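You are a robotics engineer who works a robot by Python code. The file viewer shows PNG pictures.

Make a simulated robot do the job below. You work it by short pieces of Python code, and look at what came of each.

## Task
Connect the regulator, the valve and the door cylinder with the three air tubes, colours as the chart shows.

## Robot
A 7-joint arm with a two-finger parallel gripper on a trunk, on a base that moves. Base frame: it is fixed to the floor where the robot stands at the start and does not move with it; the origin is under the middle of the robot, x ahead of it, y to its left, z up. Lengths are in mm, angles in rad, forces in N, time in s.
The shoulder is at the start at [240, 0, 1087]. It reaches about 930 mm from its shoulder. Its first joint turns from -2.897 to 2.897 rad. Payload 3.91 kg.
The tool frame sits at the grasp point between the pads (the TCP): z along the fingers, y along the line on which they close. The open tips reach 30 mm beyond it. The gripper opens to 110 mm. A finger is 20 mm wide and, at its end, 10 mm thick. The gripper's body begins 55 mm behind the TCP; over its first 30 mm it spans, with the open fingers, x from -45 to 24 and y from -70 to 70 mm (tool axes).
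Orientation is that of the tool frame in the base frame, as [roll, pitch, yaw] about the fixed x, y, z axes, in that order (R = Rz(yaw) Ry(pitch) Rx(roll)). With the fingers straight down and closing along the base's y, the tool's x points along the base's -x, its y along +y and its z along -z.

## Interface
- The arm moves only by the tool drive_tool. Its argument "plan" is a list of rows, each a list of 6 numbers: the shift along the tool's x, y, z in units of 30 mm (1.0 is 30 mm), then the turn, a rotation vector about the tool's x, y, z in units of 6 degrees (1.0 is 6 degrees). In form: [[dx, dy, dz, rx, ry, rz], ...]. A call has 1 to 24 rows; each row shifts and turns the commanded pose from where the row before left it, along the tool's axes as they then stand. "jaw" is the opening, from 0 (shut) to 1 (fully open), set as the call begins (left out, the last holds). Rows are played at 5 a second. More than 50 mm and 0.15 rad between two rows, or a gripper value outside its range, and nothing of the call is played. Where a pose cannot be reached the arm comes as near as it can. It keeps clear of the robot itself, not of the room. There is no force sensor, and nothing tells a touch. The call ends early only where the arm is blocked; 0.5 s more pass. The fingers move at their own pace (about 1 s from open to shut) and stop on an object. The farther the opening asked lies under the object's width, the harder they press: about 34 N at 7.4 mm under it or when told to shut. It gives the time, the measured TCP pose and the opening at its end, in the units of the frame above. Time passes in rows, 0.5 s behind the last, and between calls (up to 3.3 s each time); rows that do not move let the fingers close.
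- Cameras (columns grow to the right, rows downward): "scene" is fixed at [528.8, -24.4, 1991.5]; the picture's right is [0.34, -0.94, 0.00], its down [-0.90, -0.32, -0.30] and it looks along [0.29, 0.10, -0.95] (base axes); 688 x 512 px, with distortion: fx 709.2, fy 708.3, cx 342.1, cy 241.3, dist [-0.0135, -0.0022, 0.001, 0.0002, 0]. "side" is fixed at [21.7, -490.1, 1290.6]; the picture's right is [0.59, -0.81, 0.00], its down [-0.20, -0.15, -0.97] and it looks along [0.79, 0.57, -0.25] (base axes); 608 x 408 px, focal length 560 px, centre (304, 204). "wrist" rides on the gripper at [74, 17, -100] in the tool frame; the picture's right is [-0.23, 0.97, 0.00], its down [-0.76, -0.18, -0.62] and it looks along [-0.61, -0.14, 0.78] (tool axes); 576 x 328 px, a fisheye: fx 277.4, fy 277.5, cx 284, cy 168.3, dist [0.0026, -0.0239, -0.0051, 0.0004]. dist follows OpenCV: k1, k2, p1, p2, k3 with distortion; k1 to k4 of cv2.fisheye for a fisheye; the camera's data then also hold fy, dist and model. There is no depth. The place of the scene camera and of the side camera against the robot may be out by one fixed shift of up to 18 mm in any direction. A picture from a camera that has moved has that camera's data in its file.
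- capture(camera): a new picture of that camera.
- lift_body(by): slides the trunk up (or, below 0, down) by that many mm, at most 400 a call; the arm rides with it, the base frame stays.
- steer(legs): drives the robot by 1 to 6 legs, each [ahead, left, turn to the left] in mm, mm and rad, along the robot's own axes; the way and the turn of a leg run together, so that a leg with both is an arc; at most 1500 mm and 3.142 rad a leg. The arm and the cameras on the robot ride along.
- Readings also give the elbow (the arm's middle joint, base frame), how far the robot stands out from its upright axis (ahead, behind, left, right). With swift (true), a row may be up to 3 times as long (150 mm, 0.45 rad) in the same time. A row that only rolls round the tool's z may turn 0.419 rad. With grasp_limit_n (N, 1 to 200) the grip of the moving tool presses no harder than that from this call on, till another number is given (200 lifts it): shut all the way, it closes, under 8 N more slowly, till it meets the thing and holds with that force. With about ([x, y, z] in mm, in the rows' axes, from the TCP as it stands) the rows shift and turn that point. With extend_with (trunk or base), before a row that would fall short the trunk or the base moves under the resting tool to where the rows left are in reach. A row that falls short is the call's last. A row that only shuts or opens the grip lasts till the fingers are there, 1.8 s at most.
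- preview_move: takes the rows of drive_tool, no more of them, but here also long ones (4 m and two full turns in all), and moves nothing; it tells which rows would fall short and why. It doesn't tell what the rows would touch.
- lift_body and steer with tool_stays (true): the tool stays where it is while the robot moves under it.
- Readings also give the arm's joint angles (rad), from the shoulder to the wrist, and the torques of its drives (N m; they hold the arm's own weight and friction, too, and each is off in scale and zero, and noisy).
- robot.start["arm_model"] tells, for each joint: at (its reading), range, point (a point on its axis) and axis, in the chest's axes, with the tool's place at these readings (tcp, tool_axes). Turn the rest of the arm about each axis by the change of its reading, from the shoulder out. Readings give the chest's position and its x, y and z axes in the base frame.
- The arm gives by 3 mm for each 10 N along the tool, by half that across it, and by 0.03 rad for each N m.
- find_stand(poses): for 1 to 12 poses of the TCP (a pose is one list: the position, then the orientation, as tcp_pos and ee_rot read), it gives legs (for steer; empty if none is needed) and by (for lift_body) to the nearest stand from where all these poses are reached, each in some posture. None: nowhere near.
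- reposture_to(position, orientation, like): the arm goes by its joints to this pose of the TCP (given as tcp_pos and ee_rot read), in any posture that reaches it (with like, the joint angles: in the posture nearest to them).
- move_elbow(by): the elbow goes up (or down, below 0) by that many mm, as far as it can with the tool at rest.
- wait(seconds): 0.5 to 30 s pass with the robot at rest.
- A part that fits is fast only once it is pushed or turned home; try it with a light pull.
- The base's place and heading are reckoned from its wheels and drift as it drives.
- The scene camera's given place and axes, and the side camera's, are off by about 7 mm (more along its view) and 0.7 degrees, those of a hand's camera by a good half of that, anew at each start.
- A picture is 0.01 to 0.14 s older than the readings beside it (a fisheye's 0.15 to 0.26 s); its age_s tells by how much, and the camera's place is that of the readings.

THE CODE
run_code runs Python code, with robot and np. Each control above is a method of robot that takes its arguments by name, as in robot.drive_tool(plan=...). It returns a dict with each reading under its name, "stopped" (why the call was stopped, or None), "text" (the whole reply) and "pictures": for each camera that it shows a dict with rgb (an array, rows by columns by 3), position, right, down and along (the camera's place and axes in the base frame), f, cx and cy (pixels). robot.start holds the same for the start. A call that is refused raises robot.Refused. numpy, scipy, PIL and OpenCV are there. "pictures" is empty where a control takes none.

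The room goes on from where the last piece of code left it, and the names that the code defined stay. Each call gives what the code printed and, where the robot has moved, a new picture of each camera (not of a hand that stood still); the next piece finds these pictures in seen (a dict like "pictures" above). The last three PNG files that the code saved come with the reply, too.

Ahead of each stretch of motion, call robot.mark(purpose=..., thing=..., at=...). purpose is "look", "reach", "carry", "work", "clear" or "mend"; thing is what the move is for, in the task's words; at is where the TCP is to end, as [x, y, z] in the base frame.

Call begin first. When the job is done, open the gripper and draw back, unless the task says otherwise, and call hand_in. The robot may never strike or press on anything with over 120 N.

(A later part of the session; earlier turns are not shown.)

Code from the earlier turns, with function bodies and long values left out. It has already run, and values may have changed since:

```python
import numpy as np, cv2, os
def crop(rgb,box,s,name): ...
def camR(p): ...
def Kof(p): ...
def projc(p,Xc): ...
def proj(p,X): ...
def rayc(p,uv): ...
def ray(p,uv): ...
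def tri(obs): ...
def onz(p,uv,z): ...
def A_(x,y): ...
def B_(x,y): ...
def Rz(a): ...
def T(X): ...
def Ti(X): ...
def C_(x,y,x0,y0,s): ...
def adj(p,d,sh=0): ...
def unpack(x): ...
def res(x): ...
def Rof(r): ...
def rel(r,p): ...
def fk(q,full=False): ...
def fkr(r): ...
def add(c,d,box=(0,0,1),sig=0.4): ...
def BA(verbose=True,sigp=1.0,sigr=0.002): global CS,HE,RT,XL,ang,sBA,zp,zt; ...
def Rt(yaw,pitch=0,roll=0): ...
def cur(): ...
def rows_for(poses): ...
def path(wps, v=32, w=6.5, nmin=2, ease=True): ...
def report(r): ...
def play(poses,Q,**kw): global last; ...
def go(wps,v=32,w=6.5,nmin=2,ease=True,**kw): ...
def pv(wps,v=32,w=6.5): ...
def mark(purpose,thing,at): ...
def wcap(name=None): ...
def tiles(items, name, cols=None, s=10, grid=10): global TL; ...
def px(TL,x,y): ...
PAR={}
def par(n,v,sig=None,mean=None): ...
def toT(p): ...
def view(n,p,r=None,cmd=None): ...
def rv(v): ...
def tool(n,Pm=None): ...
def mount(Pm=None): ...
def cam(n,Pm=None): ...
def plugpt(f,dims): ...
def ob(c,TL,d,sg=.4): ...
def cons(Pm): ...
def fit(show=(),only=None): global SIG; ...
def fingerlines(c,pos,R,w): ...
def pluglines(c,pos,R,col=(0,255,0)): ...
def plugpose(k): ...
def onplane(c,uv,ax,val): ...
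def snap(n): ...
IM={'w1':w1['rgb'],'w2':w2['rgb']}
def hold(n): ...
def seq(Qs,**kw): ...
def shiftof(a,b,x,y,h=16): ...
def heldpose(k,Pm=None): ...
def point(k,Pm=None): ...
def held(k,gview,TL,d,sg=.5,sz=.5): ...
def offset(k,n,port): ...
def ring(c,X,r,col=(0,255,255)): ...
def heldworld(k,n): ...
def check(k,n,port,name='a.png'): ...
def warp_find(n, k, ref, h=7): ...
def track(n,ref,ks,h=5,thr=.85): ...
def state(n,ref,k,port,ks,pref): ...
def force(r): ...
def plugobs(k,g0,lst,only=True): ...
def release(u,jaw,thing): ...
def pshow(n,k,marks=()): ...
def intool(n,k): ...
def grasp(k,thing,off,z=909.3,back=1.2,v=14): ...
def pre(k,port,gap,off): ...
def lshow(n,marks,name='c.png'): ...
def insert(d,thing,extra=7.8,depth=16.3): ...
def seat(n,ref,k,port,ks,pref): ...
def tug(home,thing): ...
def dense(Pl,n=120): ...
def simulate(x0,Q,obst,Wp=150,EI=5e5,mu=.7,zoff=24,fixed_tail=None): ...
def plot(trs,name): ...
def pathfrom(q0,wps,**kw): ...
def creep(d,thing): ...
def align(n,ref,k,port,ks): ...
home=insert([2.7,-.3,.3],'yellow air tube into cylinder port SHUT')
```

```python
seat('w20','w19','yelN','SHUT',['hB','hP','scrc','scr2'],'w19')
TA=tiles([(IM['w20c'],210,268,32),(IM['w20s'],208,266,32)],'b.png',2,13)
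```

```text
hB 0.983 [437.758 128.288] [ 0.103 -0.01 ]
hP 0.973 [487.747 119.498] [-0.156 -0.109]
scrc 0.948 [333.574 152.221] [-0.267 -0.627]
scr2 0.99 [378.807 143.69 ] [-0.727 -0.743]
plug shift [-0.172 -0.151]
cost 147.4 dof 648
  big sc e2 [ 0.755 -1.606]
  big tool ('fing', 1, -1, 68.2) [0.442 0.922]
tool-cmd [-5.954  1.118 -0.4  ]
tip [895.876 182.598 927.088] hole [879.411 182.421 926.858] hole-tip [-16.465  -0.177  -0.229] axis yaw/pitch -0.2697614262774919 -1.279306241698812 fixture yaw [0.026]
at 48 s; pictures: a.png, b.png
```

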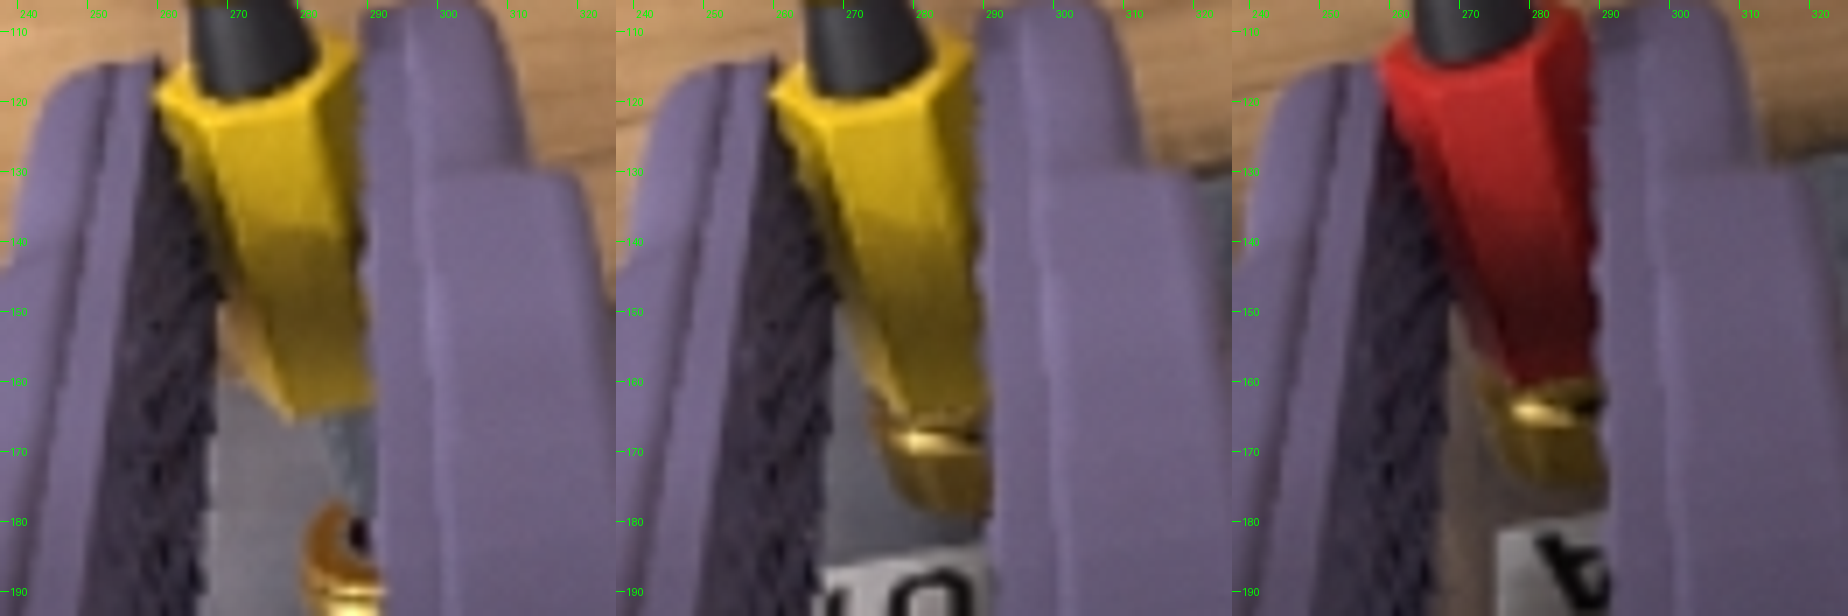

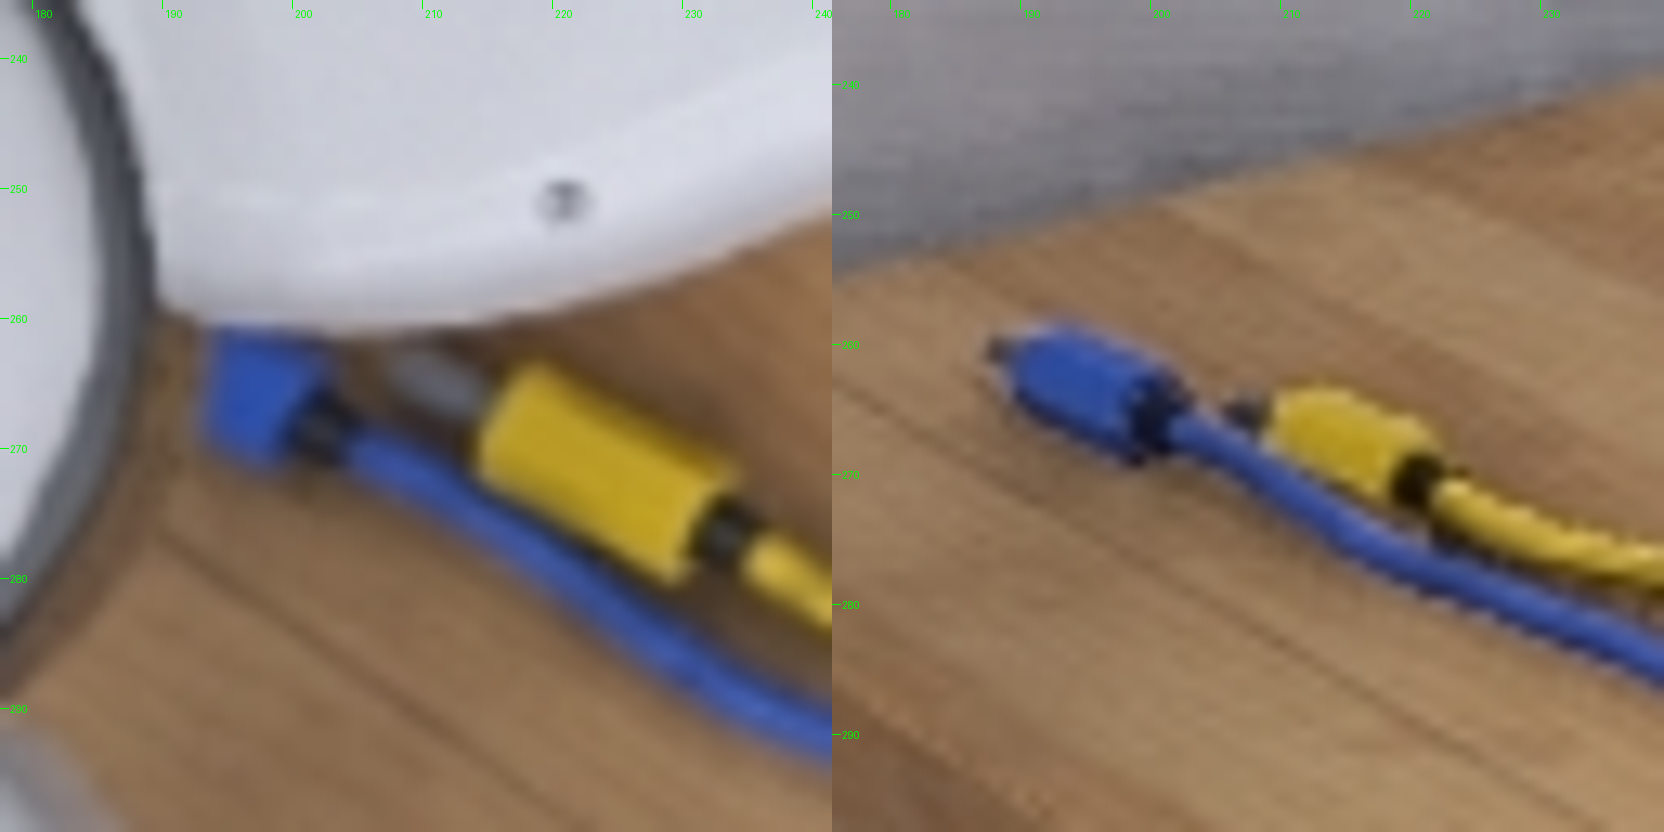

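```python
r=tug(home-.3,'yellow air tube in cylinder port SHUT')
```

```text
t 48.9 stopped None cmd [855.751 181.738 952.115   0.   ] tcp [861.049 183.167 950.3  ] fk [860.102 180.688 951.028] rot err [-0.001 -0.004  0.002] w 14.3
  q [-1.052, 1.841, 1.597, 1.826, -1.822, -1.475, -0.845] tau [-1.05, 15.38, -8.11, 0.53, -1.44, -1.57, -0.13] elbow [ 591.973  429.585 1178.9  ] chest z 1085.5
force [-9.232  0.967]
at 49 s; pictures: scene, wrist, side
```

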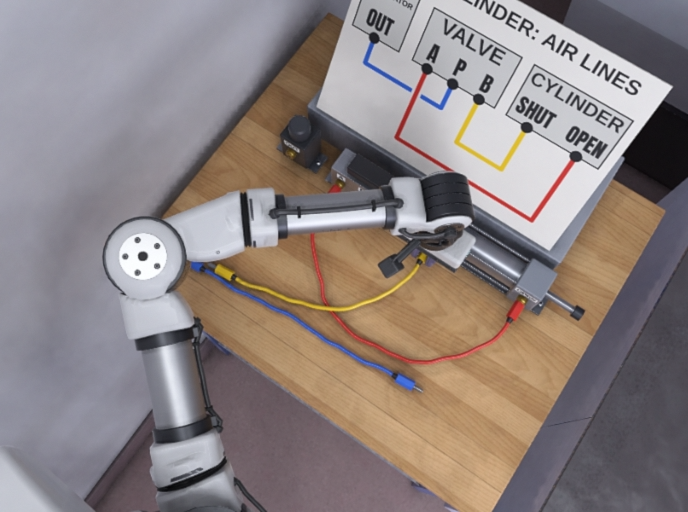

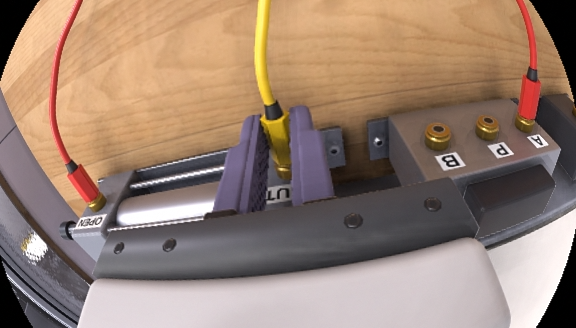

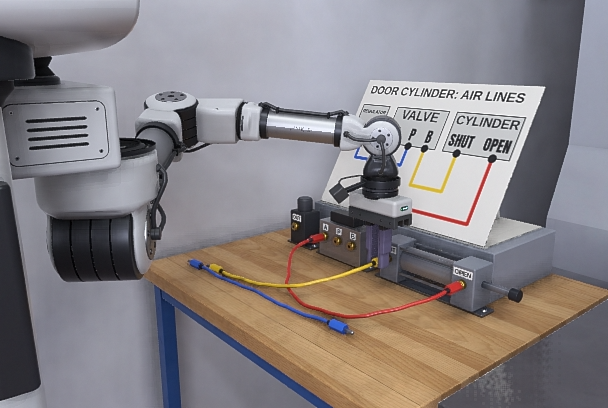

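```python
seat('w21','w19','yelN','SHUT',['hB','hP','scrc','scr2'],'w19')
TA=tiles([(IM['w21c'],214,268,32),(IM['w21s'],208,266,32)],'b.png',2,13)
```

```text
hB 0.988 [438.165 128.603] [-0.697 -0.71 ]
hP 0.978 [488.257 119.888] [-0.856 -0.809]
scrc 0.951 [333.525 151.059] [-0.667 -0.727]
scr2 0.991 [379.092 142.624] [-0.927 -0.843]
plug shift [-0.175 -0.145]
cost 137.0 dof 648
  big sc e2 [ 0.755 -1.606]
  big tool ('fing', 1, -1, 68.2) [0.442 0.922]
tool-cmd [ 5.05   0.816 -0.859]
tip [895.403 182.259 927.511] hole [879.411 182.421 926.858] hole-tip [-15.991   0.162  -0.653] axis yaw/pitch -0.2988646661345634 0.1943244787029163 fixture yaw [0.026]
at 49 s; pictures: a.png, b.png
```

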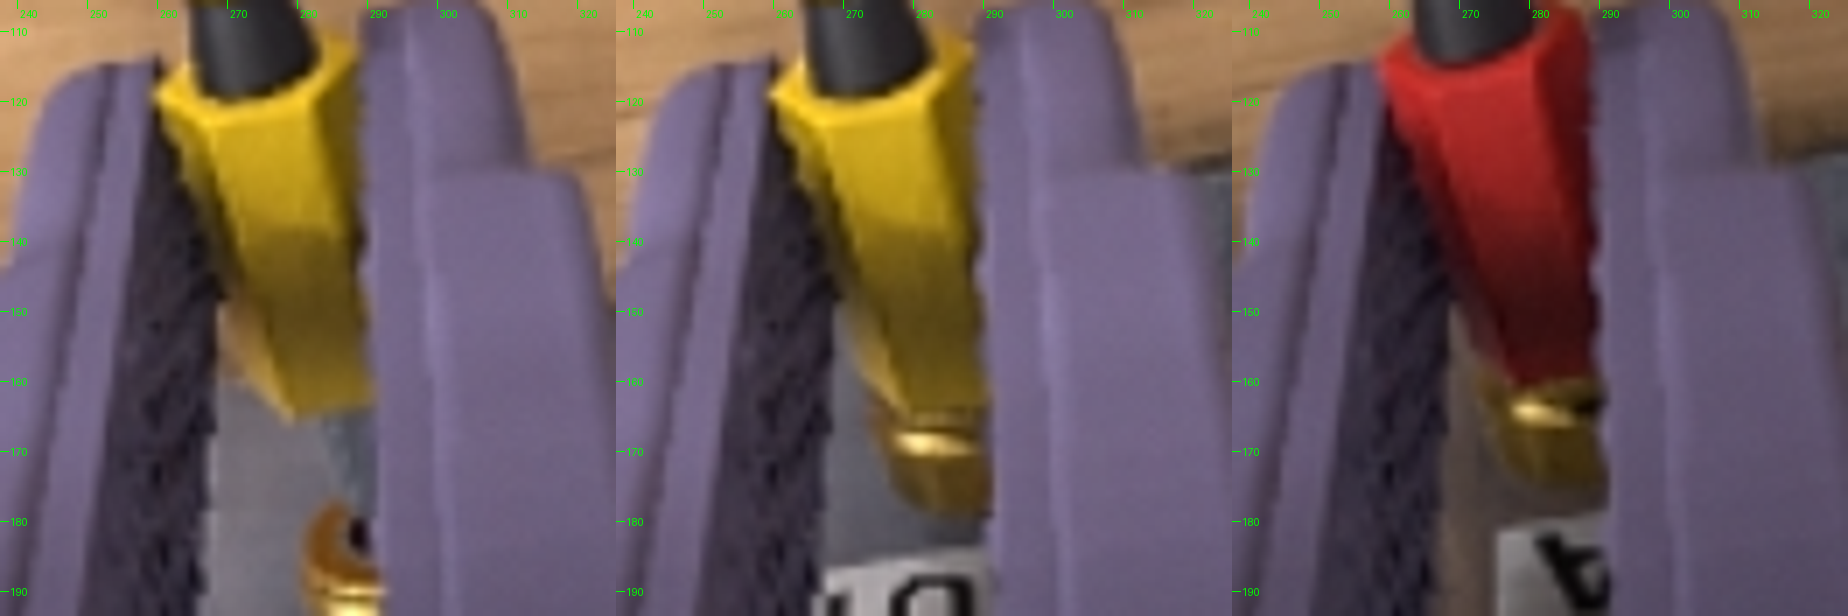

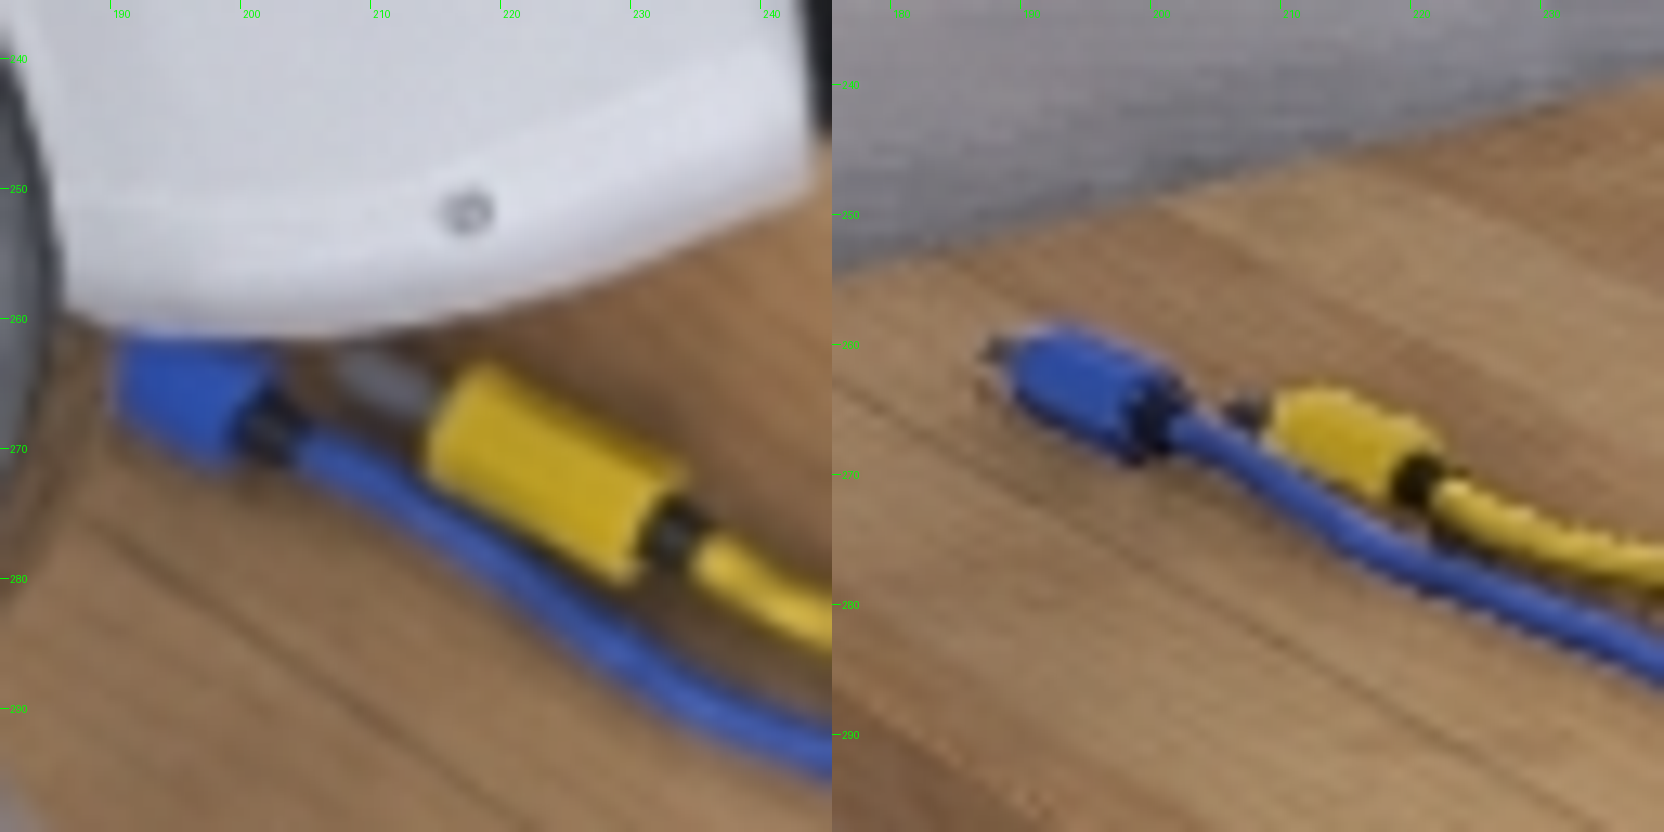

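```python
plugobs('yelF',[668,425,92],[('sc',TA,{'c':(552,473),'tip':(335,358)},.5),('sd',TA,{'c':(1352,443)},.6)])
print('blue tube',[onz(cam('sc'),px(TA,*p),881.5) for p in((320,452),(420,508),(520,580),(620,657),(720,720))])
r=release(home-.3,0.32,'yellow air tube at cylinder port SHUT')
g=PAR['G_yelF'];yw=g[2];dv=np.array([np.cos(np.radians(yw)),np.sin(np.radians(yw))]);ty=np.array([-dv[1],dv[0]])
tF=g[:2]-1.8*dv-7*ty-[1.2,1.2];c=cur()
mark('reach','yellow air tube, second plug',[*tF,917])
if r['gripper_width']>24:
    r=go([[856,c[1]+2,980,2],[790,260,995,35],[tF[0]+14,tF[1]-22,965,yw-8],[*tF,936,yw]],v=36,w=8)
```

```text
cost 128.7 dof 643
  big sc e2 [ 0.755 -1.606]
  big tool ('fing', 1, -1, 68.2) [0.442 0.922]
G_yelF [670.076 431.694  96.565] +- [0.715 0.593 2.054]
blue tube [array([656.579, 457.372, 881.5  ]), array([657.911, 442.887, 881.5  ]), array([657.63 , 427.221, 881.5  ]), array([656.849, 411.254, 881.5  ]), array([657.47 , 396.435, 881.5  ])]
t 49.7 stopped None cmd [859.751 181.738 952.115   0.   ] tcp [859.38  182.826 953.4  ] fk [861.27  183.018 954.054] rot err [ 0.002 -0.002  0.001] w 35.4
  q [-1.049, 1.84, 1.595, 1.815, -1.826, -1.482, -0.838] tau [0.04, 16.09, -8.03, -2.24, 0.03, -0.09, -0.1] elbow [ 596.828  427.669 1178.8  ] chest z 1086.5
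t 53.2 stopped None cmd [676.035 429.507 936.     96.565] tcp [675.869 431.617 934.8  ] fk [675.965 432.319 935.266] rot err [ 0.004 -0.001 -0.   ] w 35.4
  q [-1.887, 1.822, 1.56, 2.128, -1.789, -1.443, -2.004] tau [-0.45, 13.61, -7.94, -1.2, 0.06, 0.09, -0.05] elbow [ 324.057  510.957 1178.7  ] chest z 1086.8
at 53 s; pictures: scene, wrist, side
```

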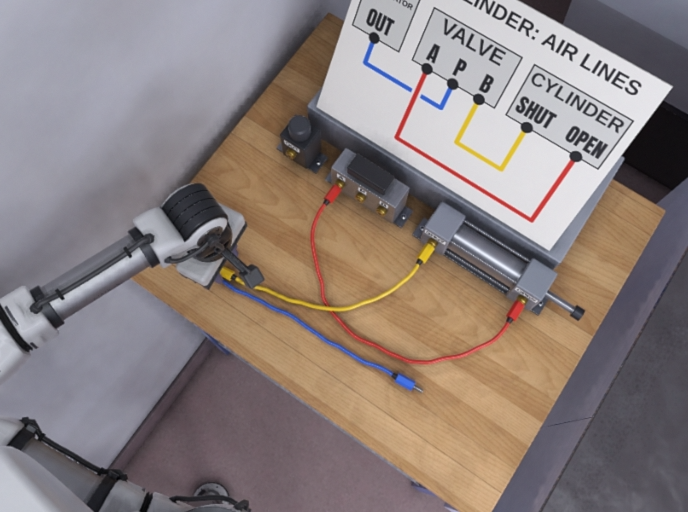

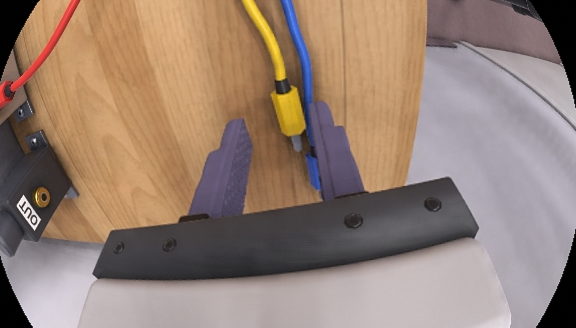

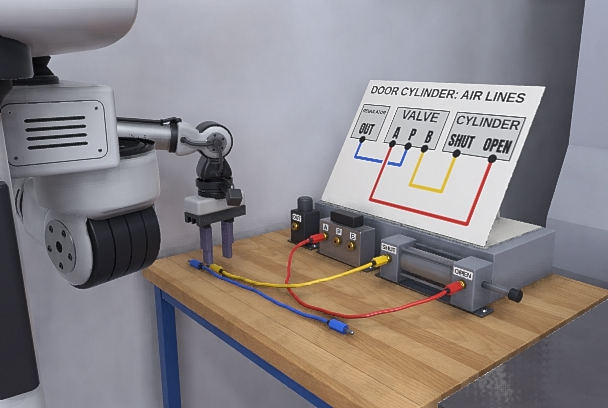

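```python
im=snap('w22');intool('w22','yelF');TA,_=pshow('w22','yelF')
q=proj(cam('w22'),plugpose('bluL')[0])[0];TB=tiles([(im,*q,44),(im,*q,44,pluglines(cam('w22'),*plugpose('bluL')))],'b.png',2,10)
```

```text
tool [676.036 432.111 934.471] tool-cmd [ 0.001  2.605 -1.529] plug in tool [-0.273  6.111 49.002] tip clearance [25.888] heading diff 0.0
at 53 s; pictures: a.png, b.png
```

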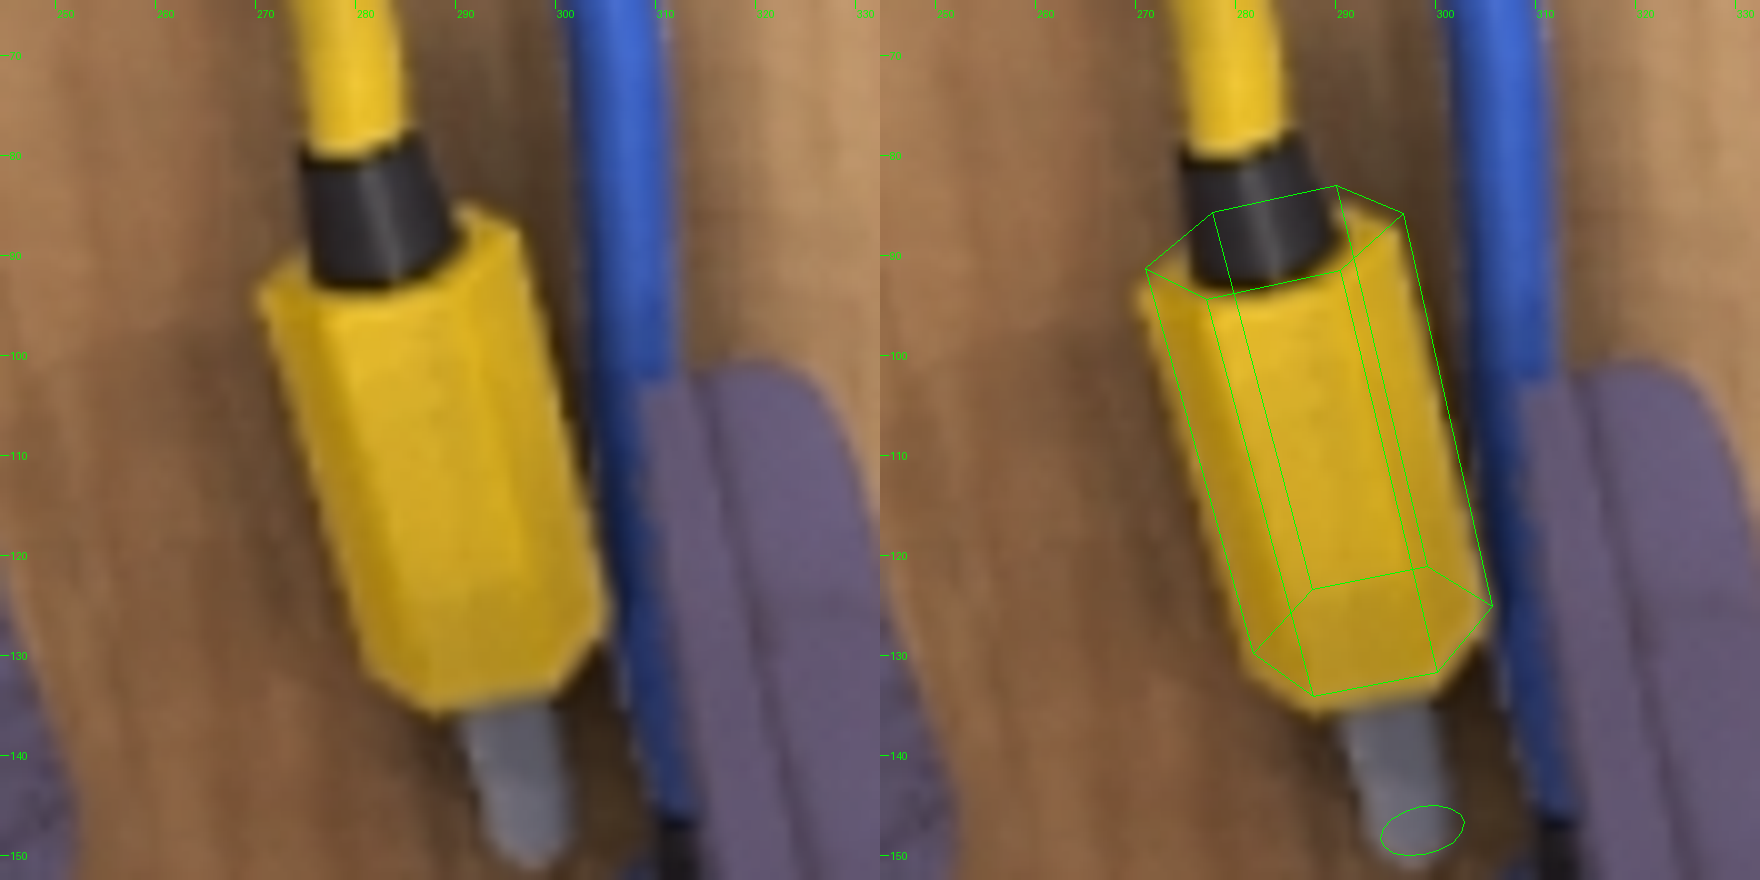

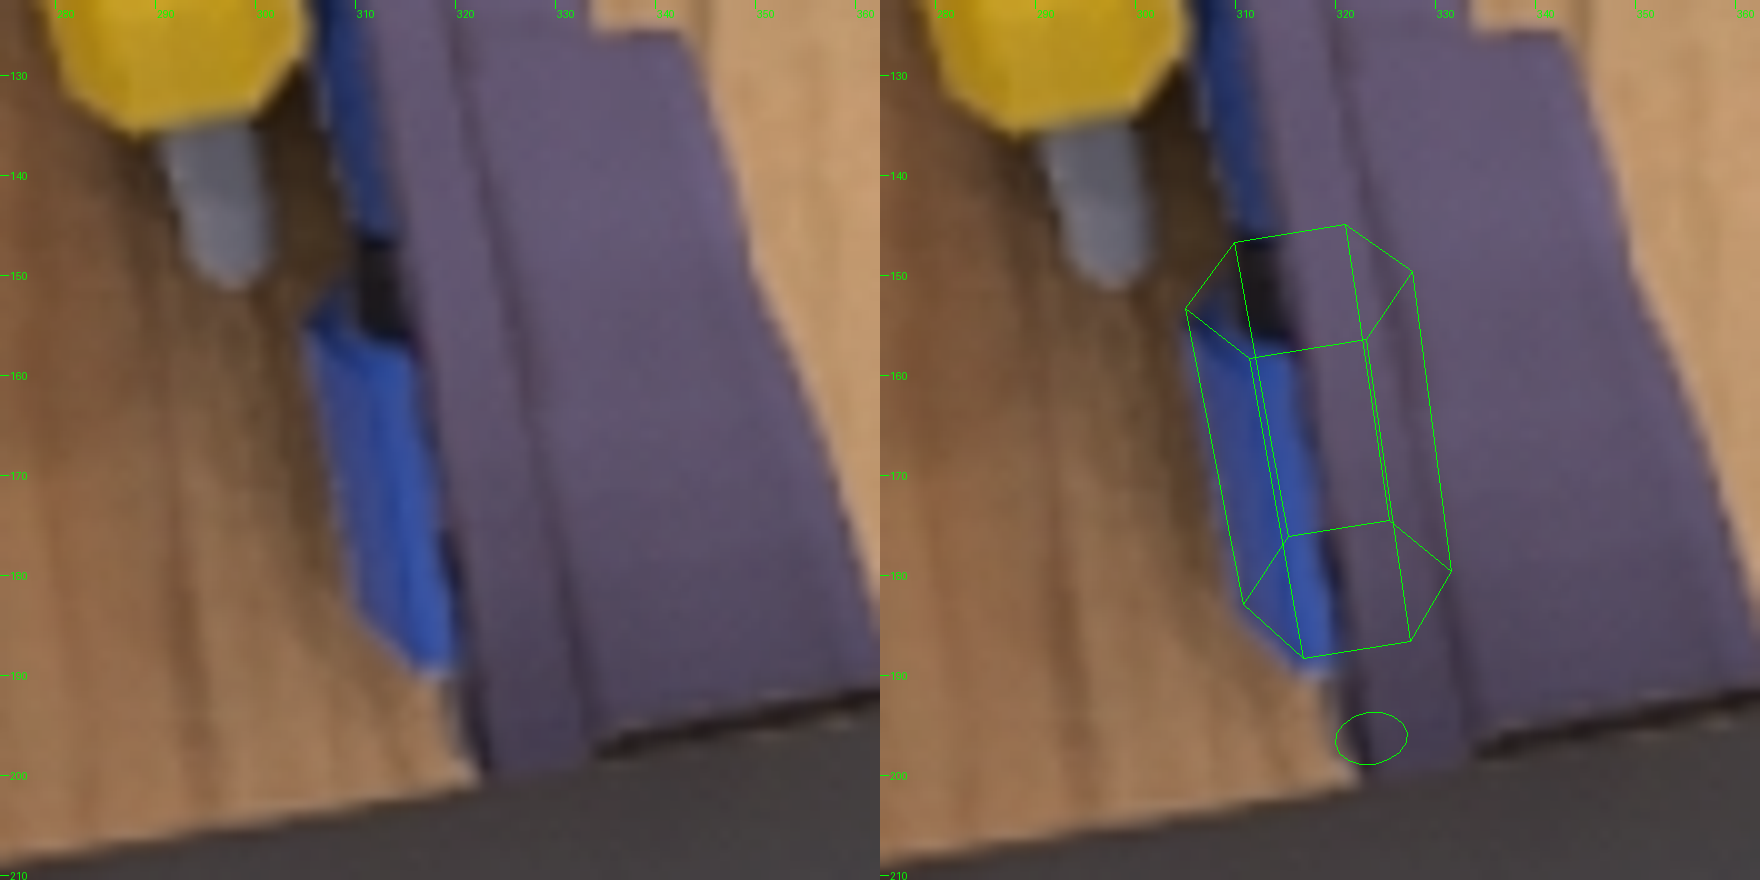

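```python
ob('w22',TA,{('yelF',f):xy for f,xy in dict(r3=(255,291),r2=(318,318),r0=(519,231),f0=(612,622),f1=(556,690),f2=(436,716),f3=(365,672),tiptop=(532,871)).items()},.45)
ob('w22',TB,{('bluL','r3'):(302,325),('bluL','f3'):(358,618),('bluL','f2'):(420,680)},.6)
fit(['G_yelF','v_w22'],only=['G_yelF','v_w22','G_bluL']);intool('w22','yelF')
c=cur();yw=c[3];dv=np.array([np.cos(np.radians(yw)),np.sin(np.radians(yw))]);ty=np.array([-dv[1],dv[0]])
b=c[:2]
mark('reach','yellow air tube, second plug',[*(b-16.5*ty),917])
r=seq([[*b,929,yw],[*b,921,yw],[*(b-1*ty),917.2,yw],[*(b-6*ty),917.0,yw],[*(b-12*ty),917.0,yw],[*(b-17*ty),917.0,yw],[*(b-19.5*ty),917.0,yw],[*(b-16.5*ty),917.0,yw]])
```

```text
cost 140.3 dof 665
  big sc e2 [ 0.755 -1.606]
  big tool ('fing', 1, -1, 68.2) [0.442 0.922]
G_yelF [670.376 431.779  96.882] +- [0.284 0.302 0.405]
v_w22 [-0.13  -1.044 -0.31  -0.001  0.     0.001] +- [0.277 0.376 0.431 0.002 0.002 0.002]
tool [675.906 431.067 934.161] tool-cmd [-0.129  1.561 -1.839] plug in tool [-1.393  5.527 48.695] tip clearance [25.578] heading diff 0.31708204614693614
t 55.3 stopped None cmd [692.427 431.393 917.     96.565] tcp [692.341 433.101 916.8  ] fk [693.498 433.54  918.073] rot err [ 0.006 -0.001 -0.   ] w 35.2
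  q [-1.831, 1.791, 1.6, 2.087, -1.747, -1.433, -2.016] tau [-0.87, 13.78, -8.33, -1.02, -0.22, -0.06, -0.13] elbow [ 342.495  513.999 1165.8  ] chest z 1086.9
at 55 s; pictures: scene, wrist, side
```

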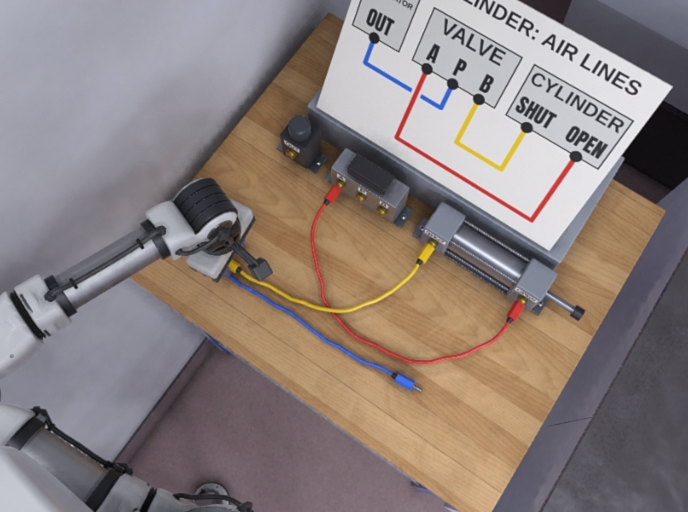

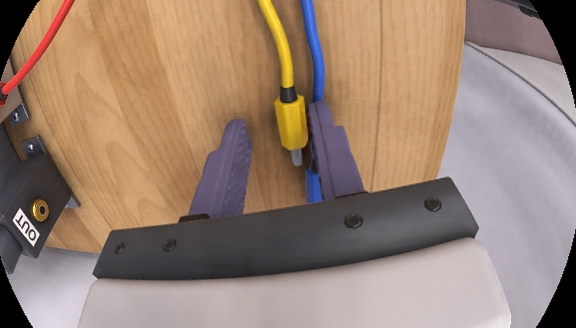

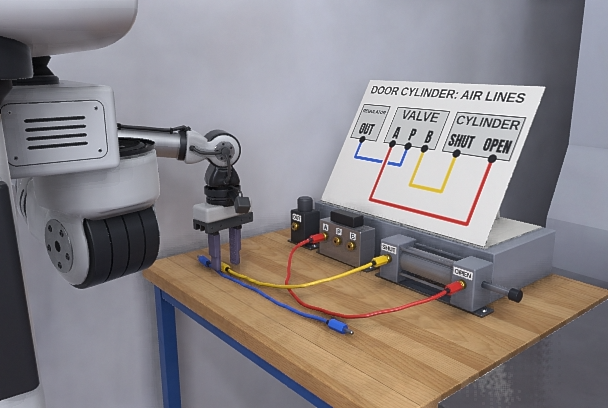

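```python
im=snap('w23');par('G_yelF2',PAR['G_yelF']+np.r_[-15*ty,0],[40,40,30]);intool('w23','yelF2');TA,_=pshow('w23','yelF2')
def toolline(P3,col): return [(proj(cam('tool'),np.array(P3,float)),col)]
hz=tool('w23')[0][2]-PAR['zt'][0]-3
tiles([(im,300,125,50,toolline([[10,18.5,hz],[-10,18.5,hz],[-10,28.5,hz],[10,28.5,hz],[10,18.5,hz]],(0,255,255)))],'b.png',1,9)
```

```text
tool [693.441 433.481 916.992] tool-cmd [ 1.013  2.088 -0.008] plug in tool [-0.933  8.25  31.504] tip clearance [8.409] heading diff 0.31708204614693614
at 55 s; pictures: a.png, b.png
```

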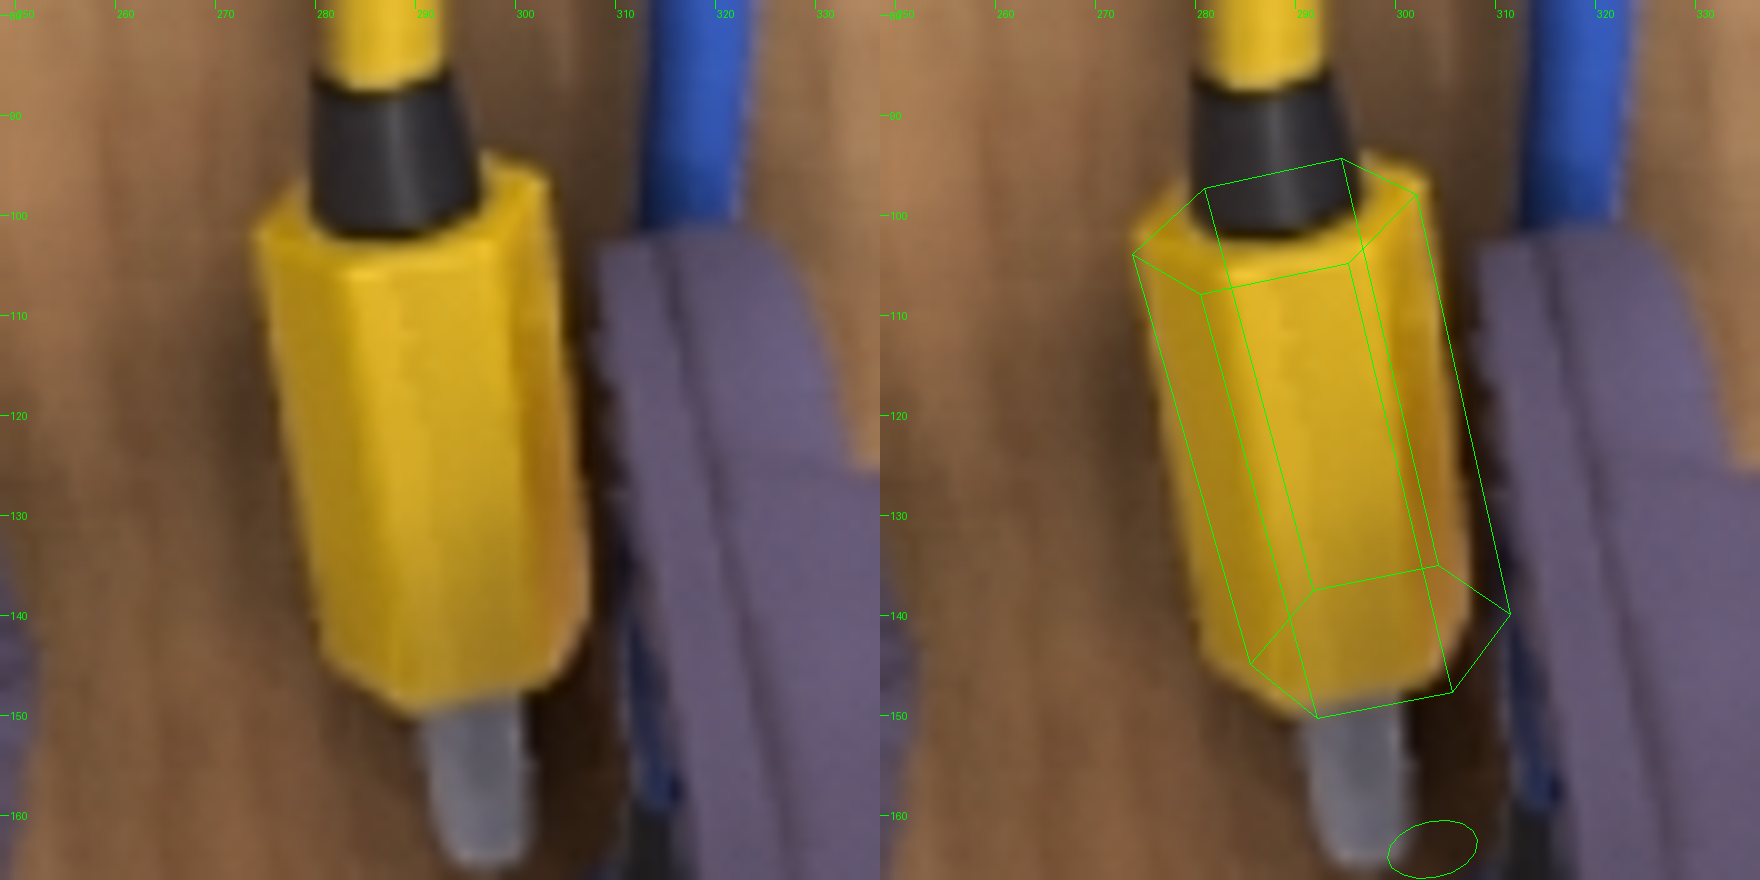

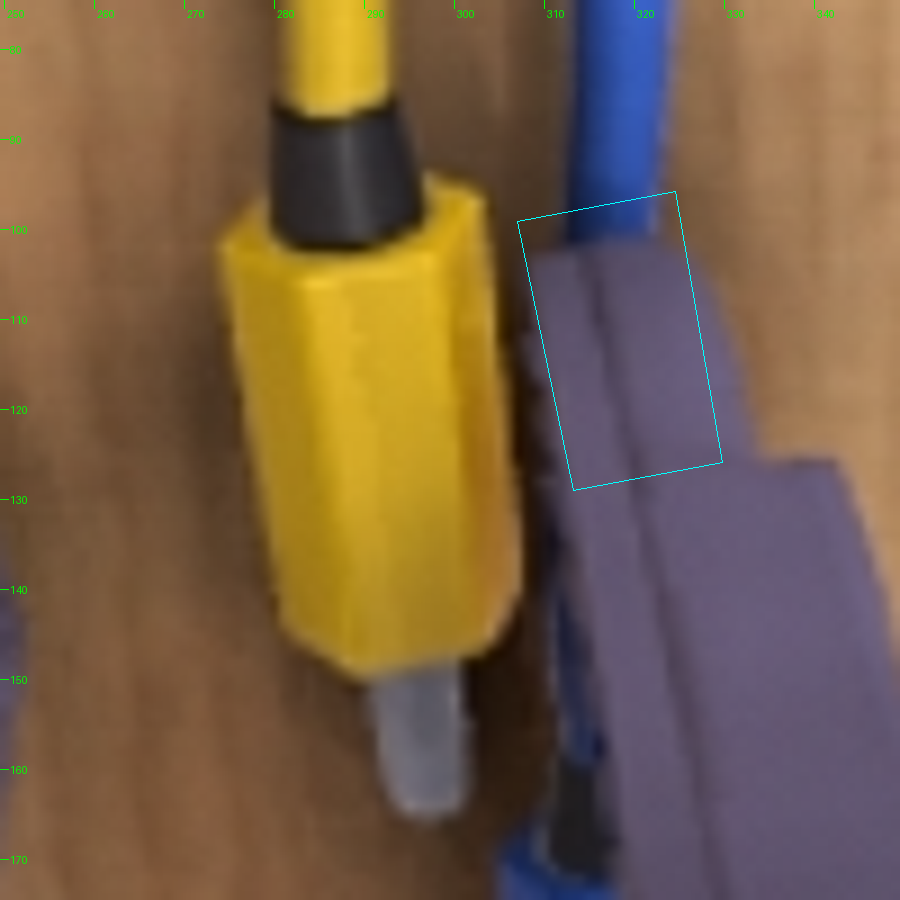

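```python
ob('w23',TA,{('yelF2',f):xy for f,xy in dict(r3=(253,232),r0=(549,180),f0=(593,600),f3=(322,655),tiptop=(490,870)).items()},.6)
fit(['G_yelF2'],only=['G_yelF2']);intool('w23','yelF2')
c=cur();b=c[:2];yw=c[3];yw2=float(PAR['G_yelF2'][2])
e=b-4*ty
mark('mend','blue air tube, away from the yellow plug',[*e,922])
r=seq([[*(b+3*ty),916.7,yw],[*(b+9*ty),916.7,yw],[*(b+14*ty),916.7,yw],[*(b+16*ty),917,yw],[*(b+16*ty),923,yw],[*(b+11*ty),926,yw-.3*(yw-yw2)],[*(b+2*ty),926,yw-.7*(yw-yw2)],[*e,923,yw2]],jaw=0.41)
```

```text
cost 147.5 dof 696
  big sc e2 [ 0.755 -1.606]
  big tool ('fing', 1, -1, 68.2) [0.442 0.922]
  big w23 ('yelF2', 'f0') [-0.051  1.611]
G_yelF2 [686.251 432.568  91.451] +- [0.172 0.245 0.529]
tool [693.441 433.481 916.992] tool-cmd [ 1.013  2.088 -0.008] plug in tool [ 0.097  7.388 31.507] tip clearance [8.409] heading diff -5.113958778692918
t 57.2 stopped None cmd [696.401 431.85  923.     91.451] tcp [697.765 433.716 922.5  ] fk [696.817 432.598 922.41 ] rot err [-0.002  0.001 -0.   ] w 45.5
  q [-1.817, 1.787, 1.593, 2.072, -1.754, -1.449, -1.929] tau [-0.66, 13.8, -8.31, -1.68, 0.03, -0.01, -0.07] elbow [ 349.989  517.337 1166.   ] chest z 1088.6
at 57 s; pictures: scene, wrist, side
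```

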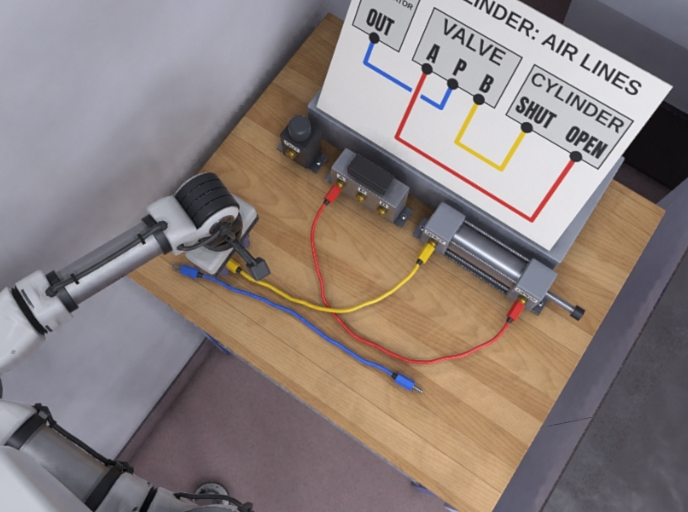

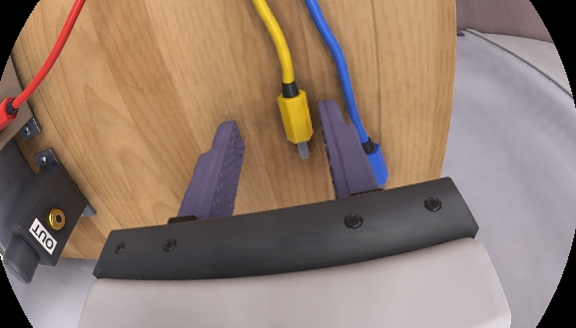

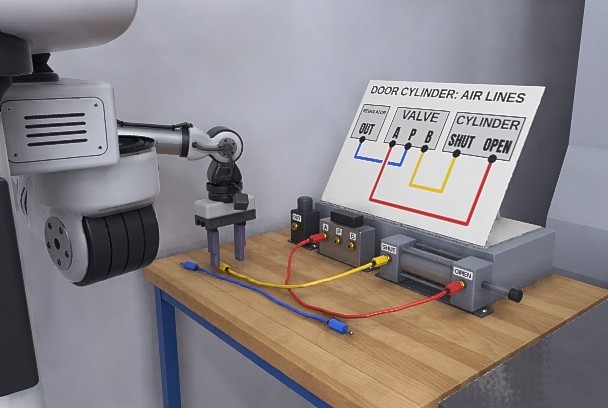

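```python
im=snap('w24');intool('w24','yelF2');TA,_=pshow('w24','yelF2')
hz=tool('w24')[0][2]-PAR['zt'][0]-6;y0=last['gripper_width']/2+.8
tiles([(im,305,115,60,toolline([[10,y0,hz],[-10,y0,hz],[-10,y0+10,hz],[10,y0+10,hz],[10,y0,hz]],(0,255,255)))],'b.png',1,8)
```

```text
tool [697.522 433.467 922.564] tool-cmd [ 1.121  1.617 -0.436] plug in tool [ 0.547 11.248 37.126] tip clearance [13.981] heading diff 0.0
at 57 s; pictures: a.png, b.png
```

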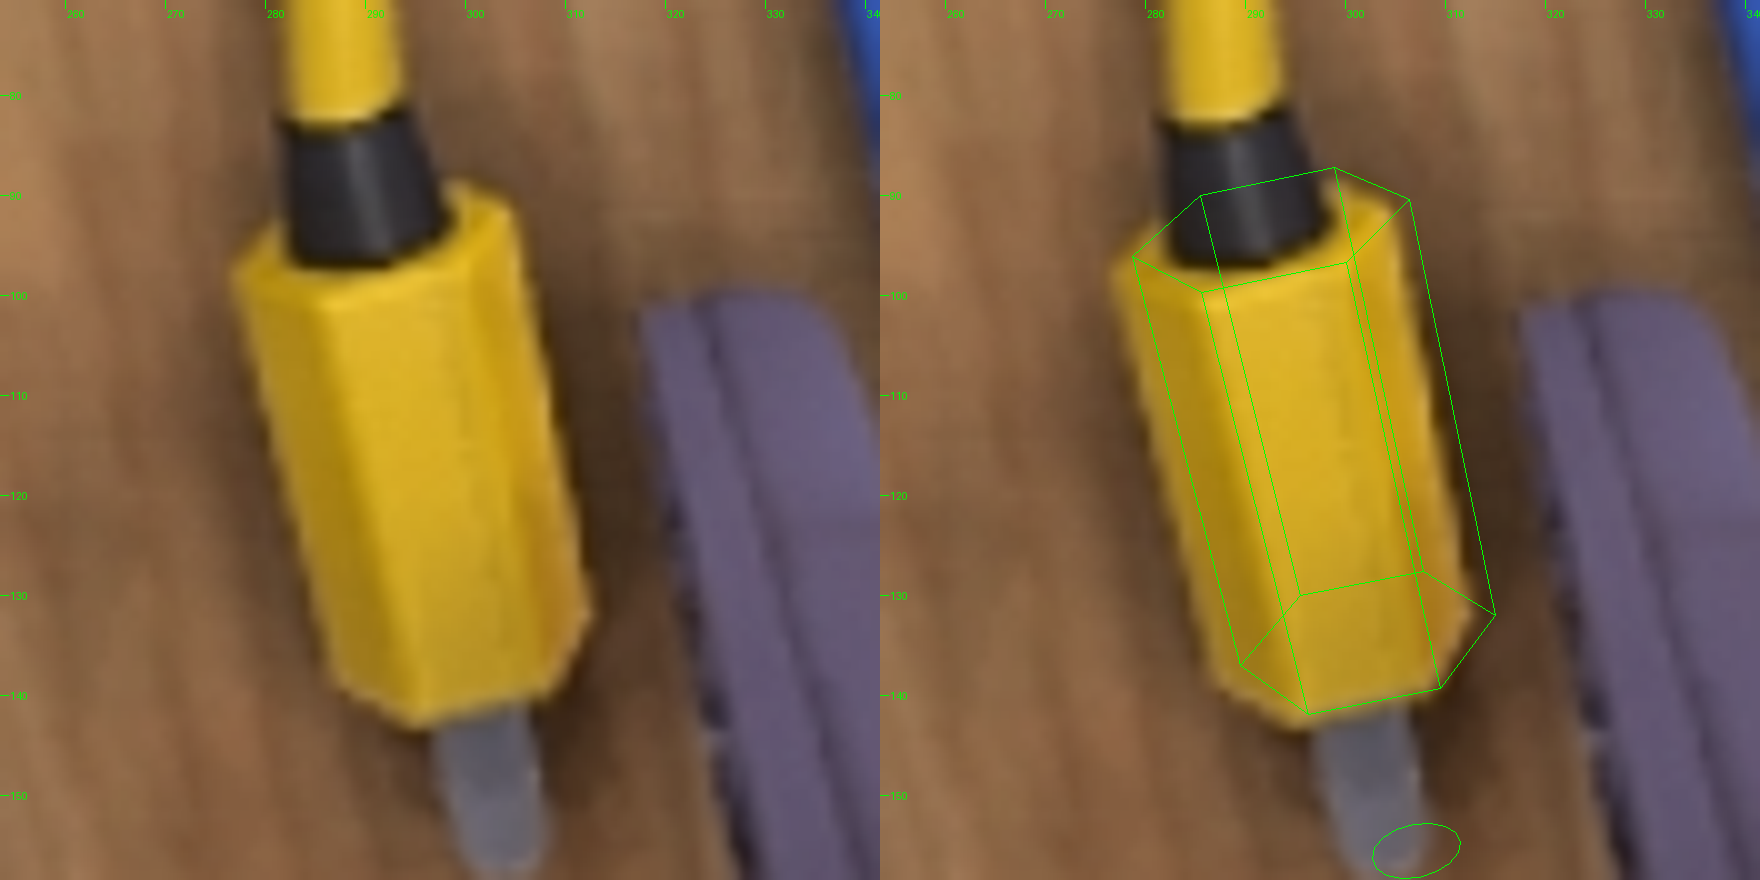

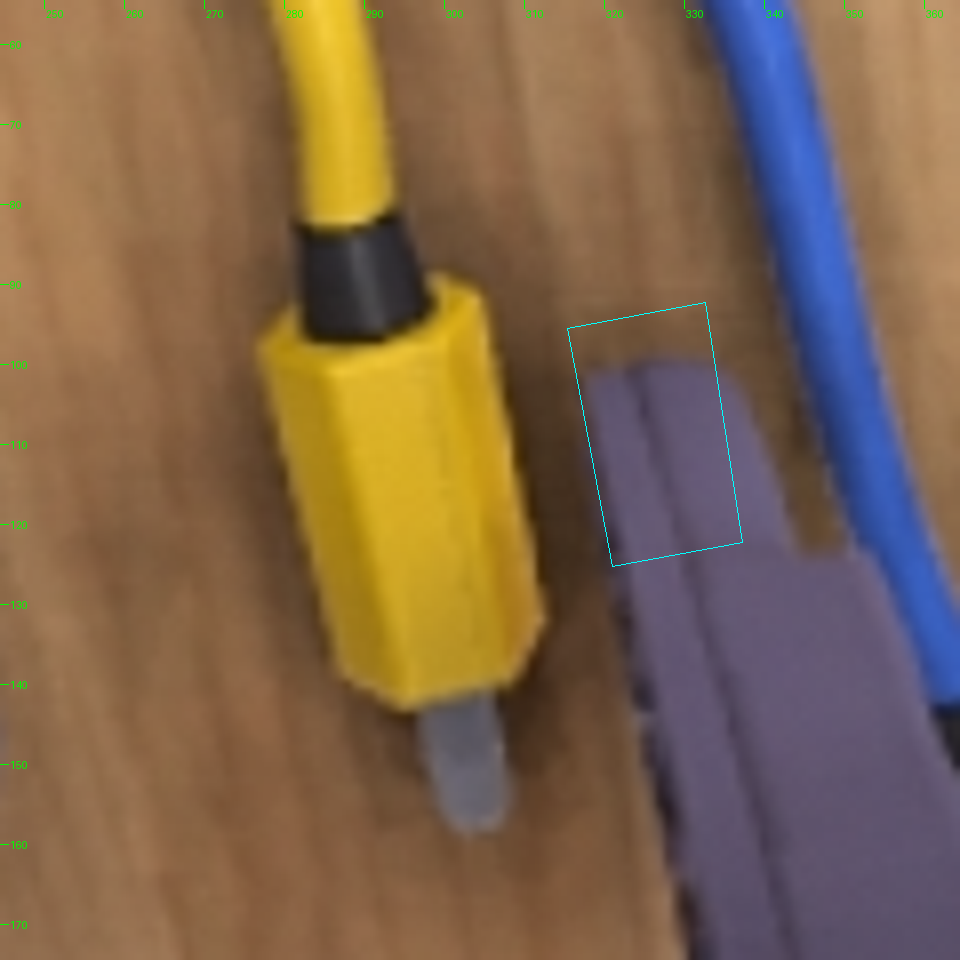

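```python
c=cur();t=c[:2]+[-1.0,-1.3]
mark('reach','yellow air tube, second plug',[*t,909.7])
r=seq([[*(c[:2]+[-.6,-.8]),918,c[3]],[*t,912,c[3]],[*t,909.7,c[3]]])
r=seq([[*t,909.7,c[3]]]*2,jaw=0.0)
```

```text
t 58.1 stopped None cmd [695.401 430.55  909.7    91.451] tcp [698.068 432.968 909.6  ] fk [696.599 432.396 909.697] rot err [-0.002  0.002 -0.001] w 45.5
  q [-1.813, 1.77, 1.618, 2.077, -1.724, -1.435, -1.936] tau [0.33, 13.52, -7.17, -1.17, 0.01, 0.05, -0.12] elbow [ 347.045  517.899 1156.7  ] chest z 1088.7
t 59.3 stopped None cmd [695.401 430.55  909.7    91.451] tcp [698.022 432.749 909.6  ] fk [696.433 431.701 909.439] rot err [-0.002  0.003 -0.   ] w 14.5
  q [-1.813, 1.77, 1.618, 2.079, -1.724, -1.435, -1.937] tau [-0.25, 13.38, -6.78, -0.95, -0.13, -0.07, -0.02] elbow [ 349.656  521.698 1157.7  ] chest z 1088.6
at 59 s; pictures: scene, wrist, side
```

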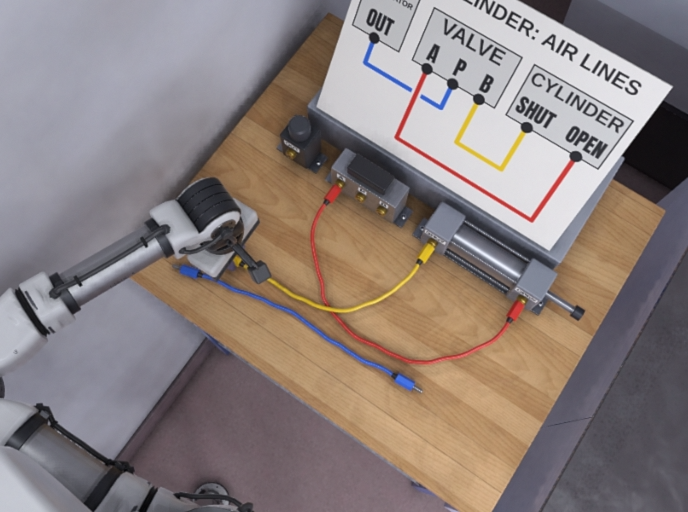

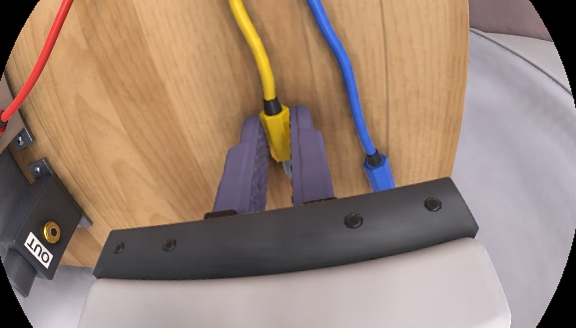

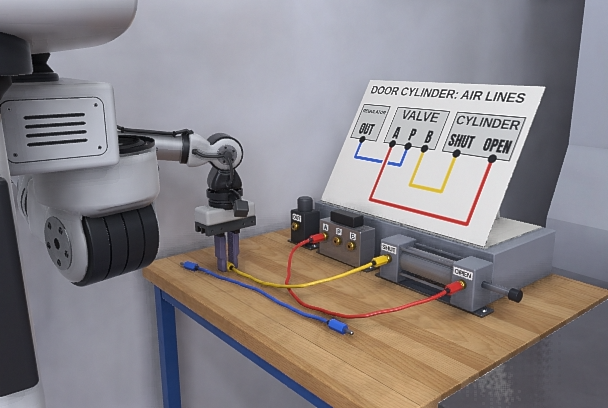

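```python
im=snap('w25');print(tool('w25')[0]-cur()[:3])
TC=tiles([(im,278,136,44),(IM['w19'],278,136,44)],'a.png',2,10);TB=lshow('w25',['hOUT','scr1','scrv'],'b.png')
```

```text
[ 2.05   1.468 -0.523]
['hOUT', 'scr1', 'scrv']
at 59 s; pictures: a.png, b.png
```

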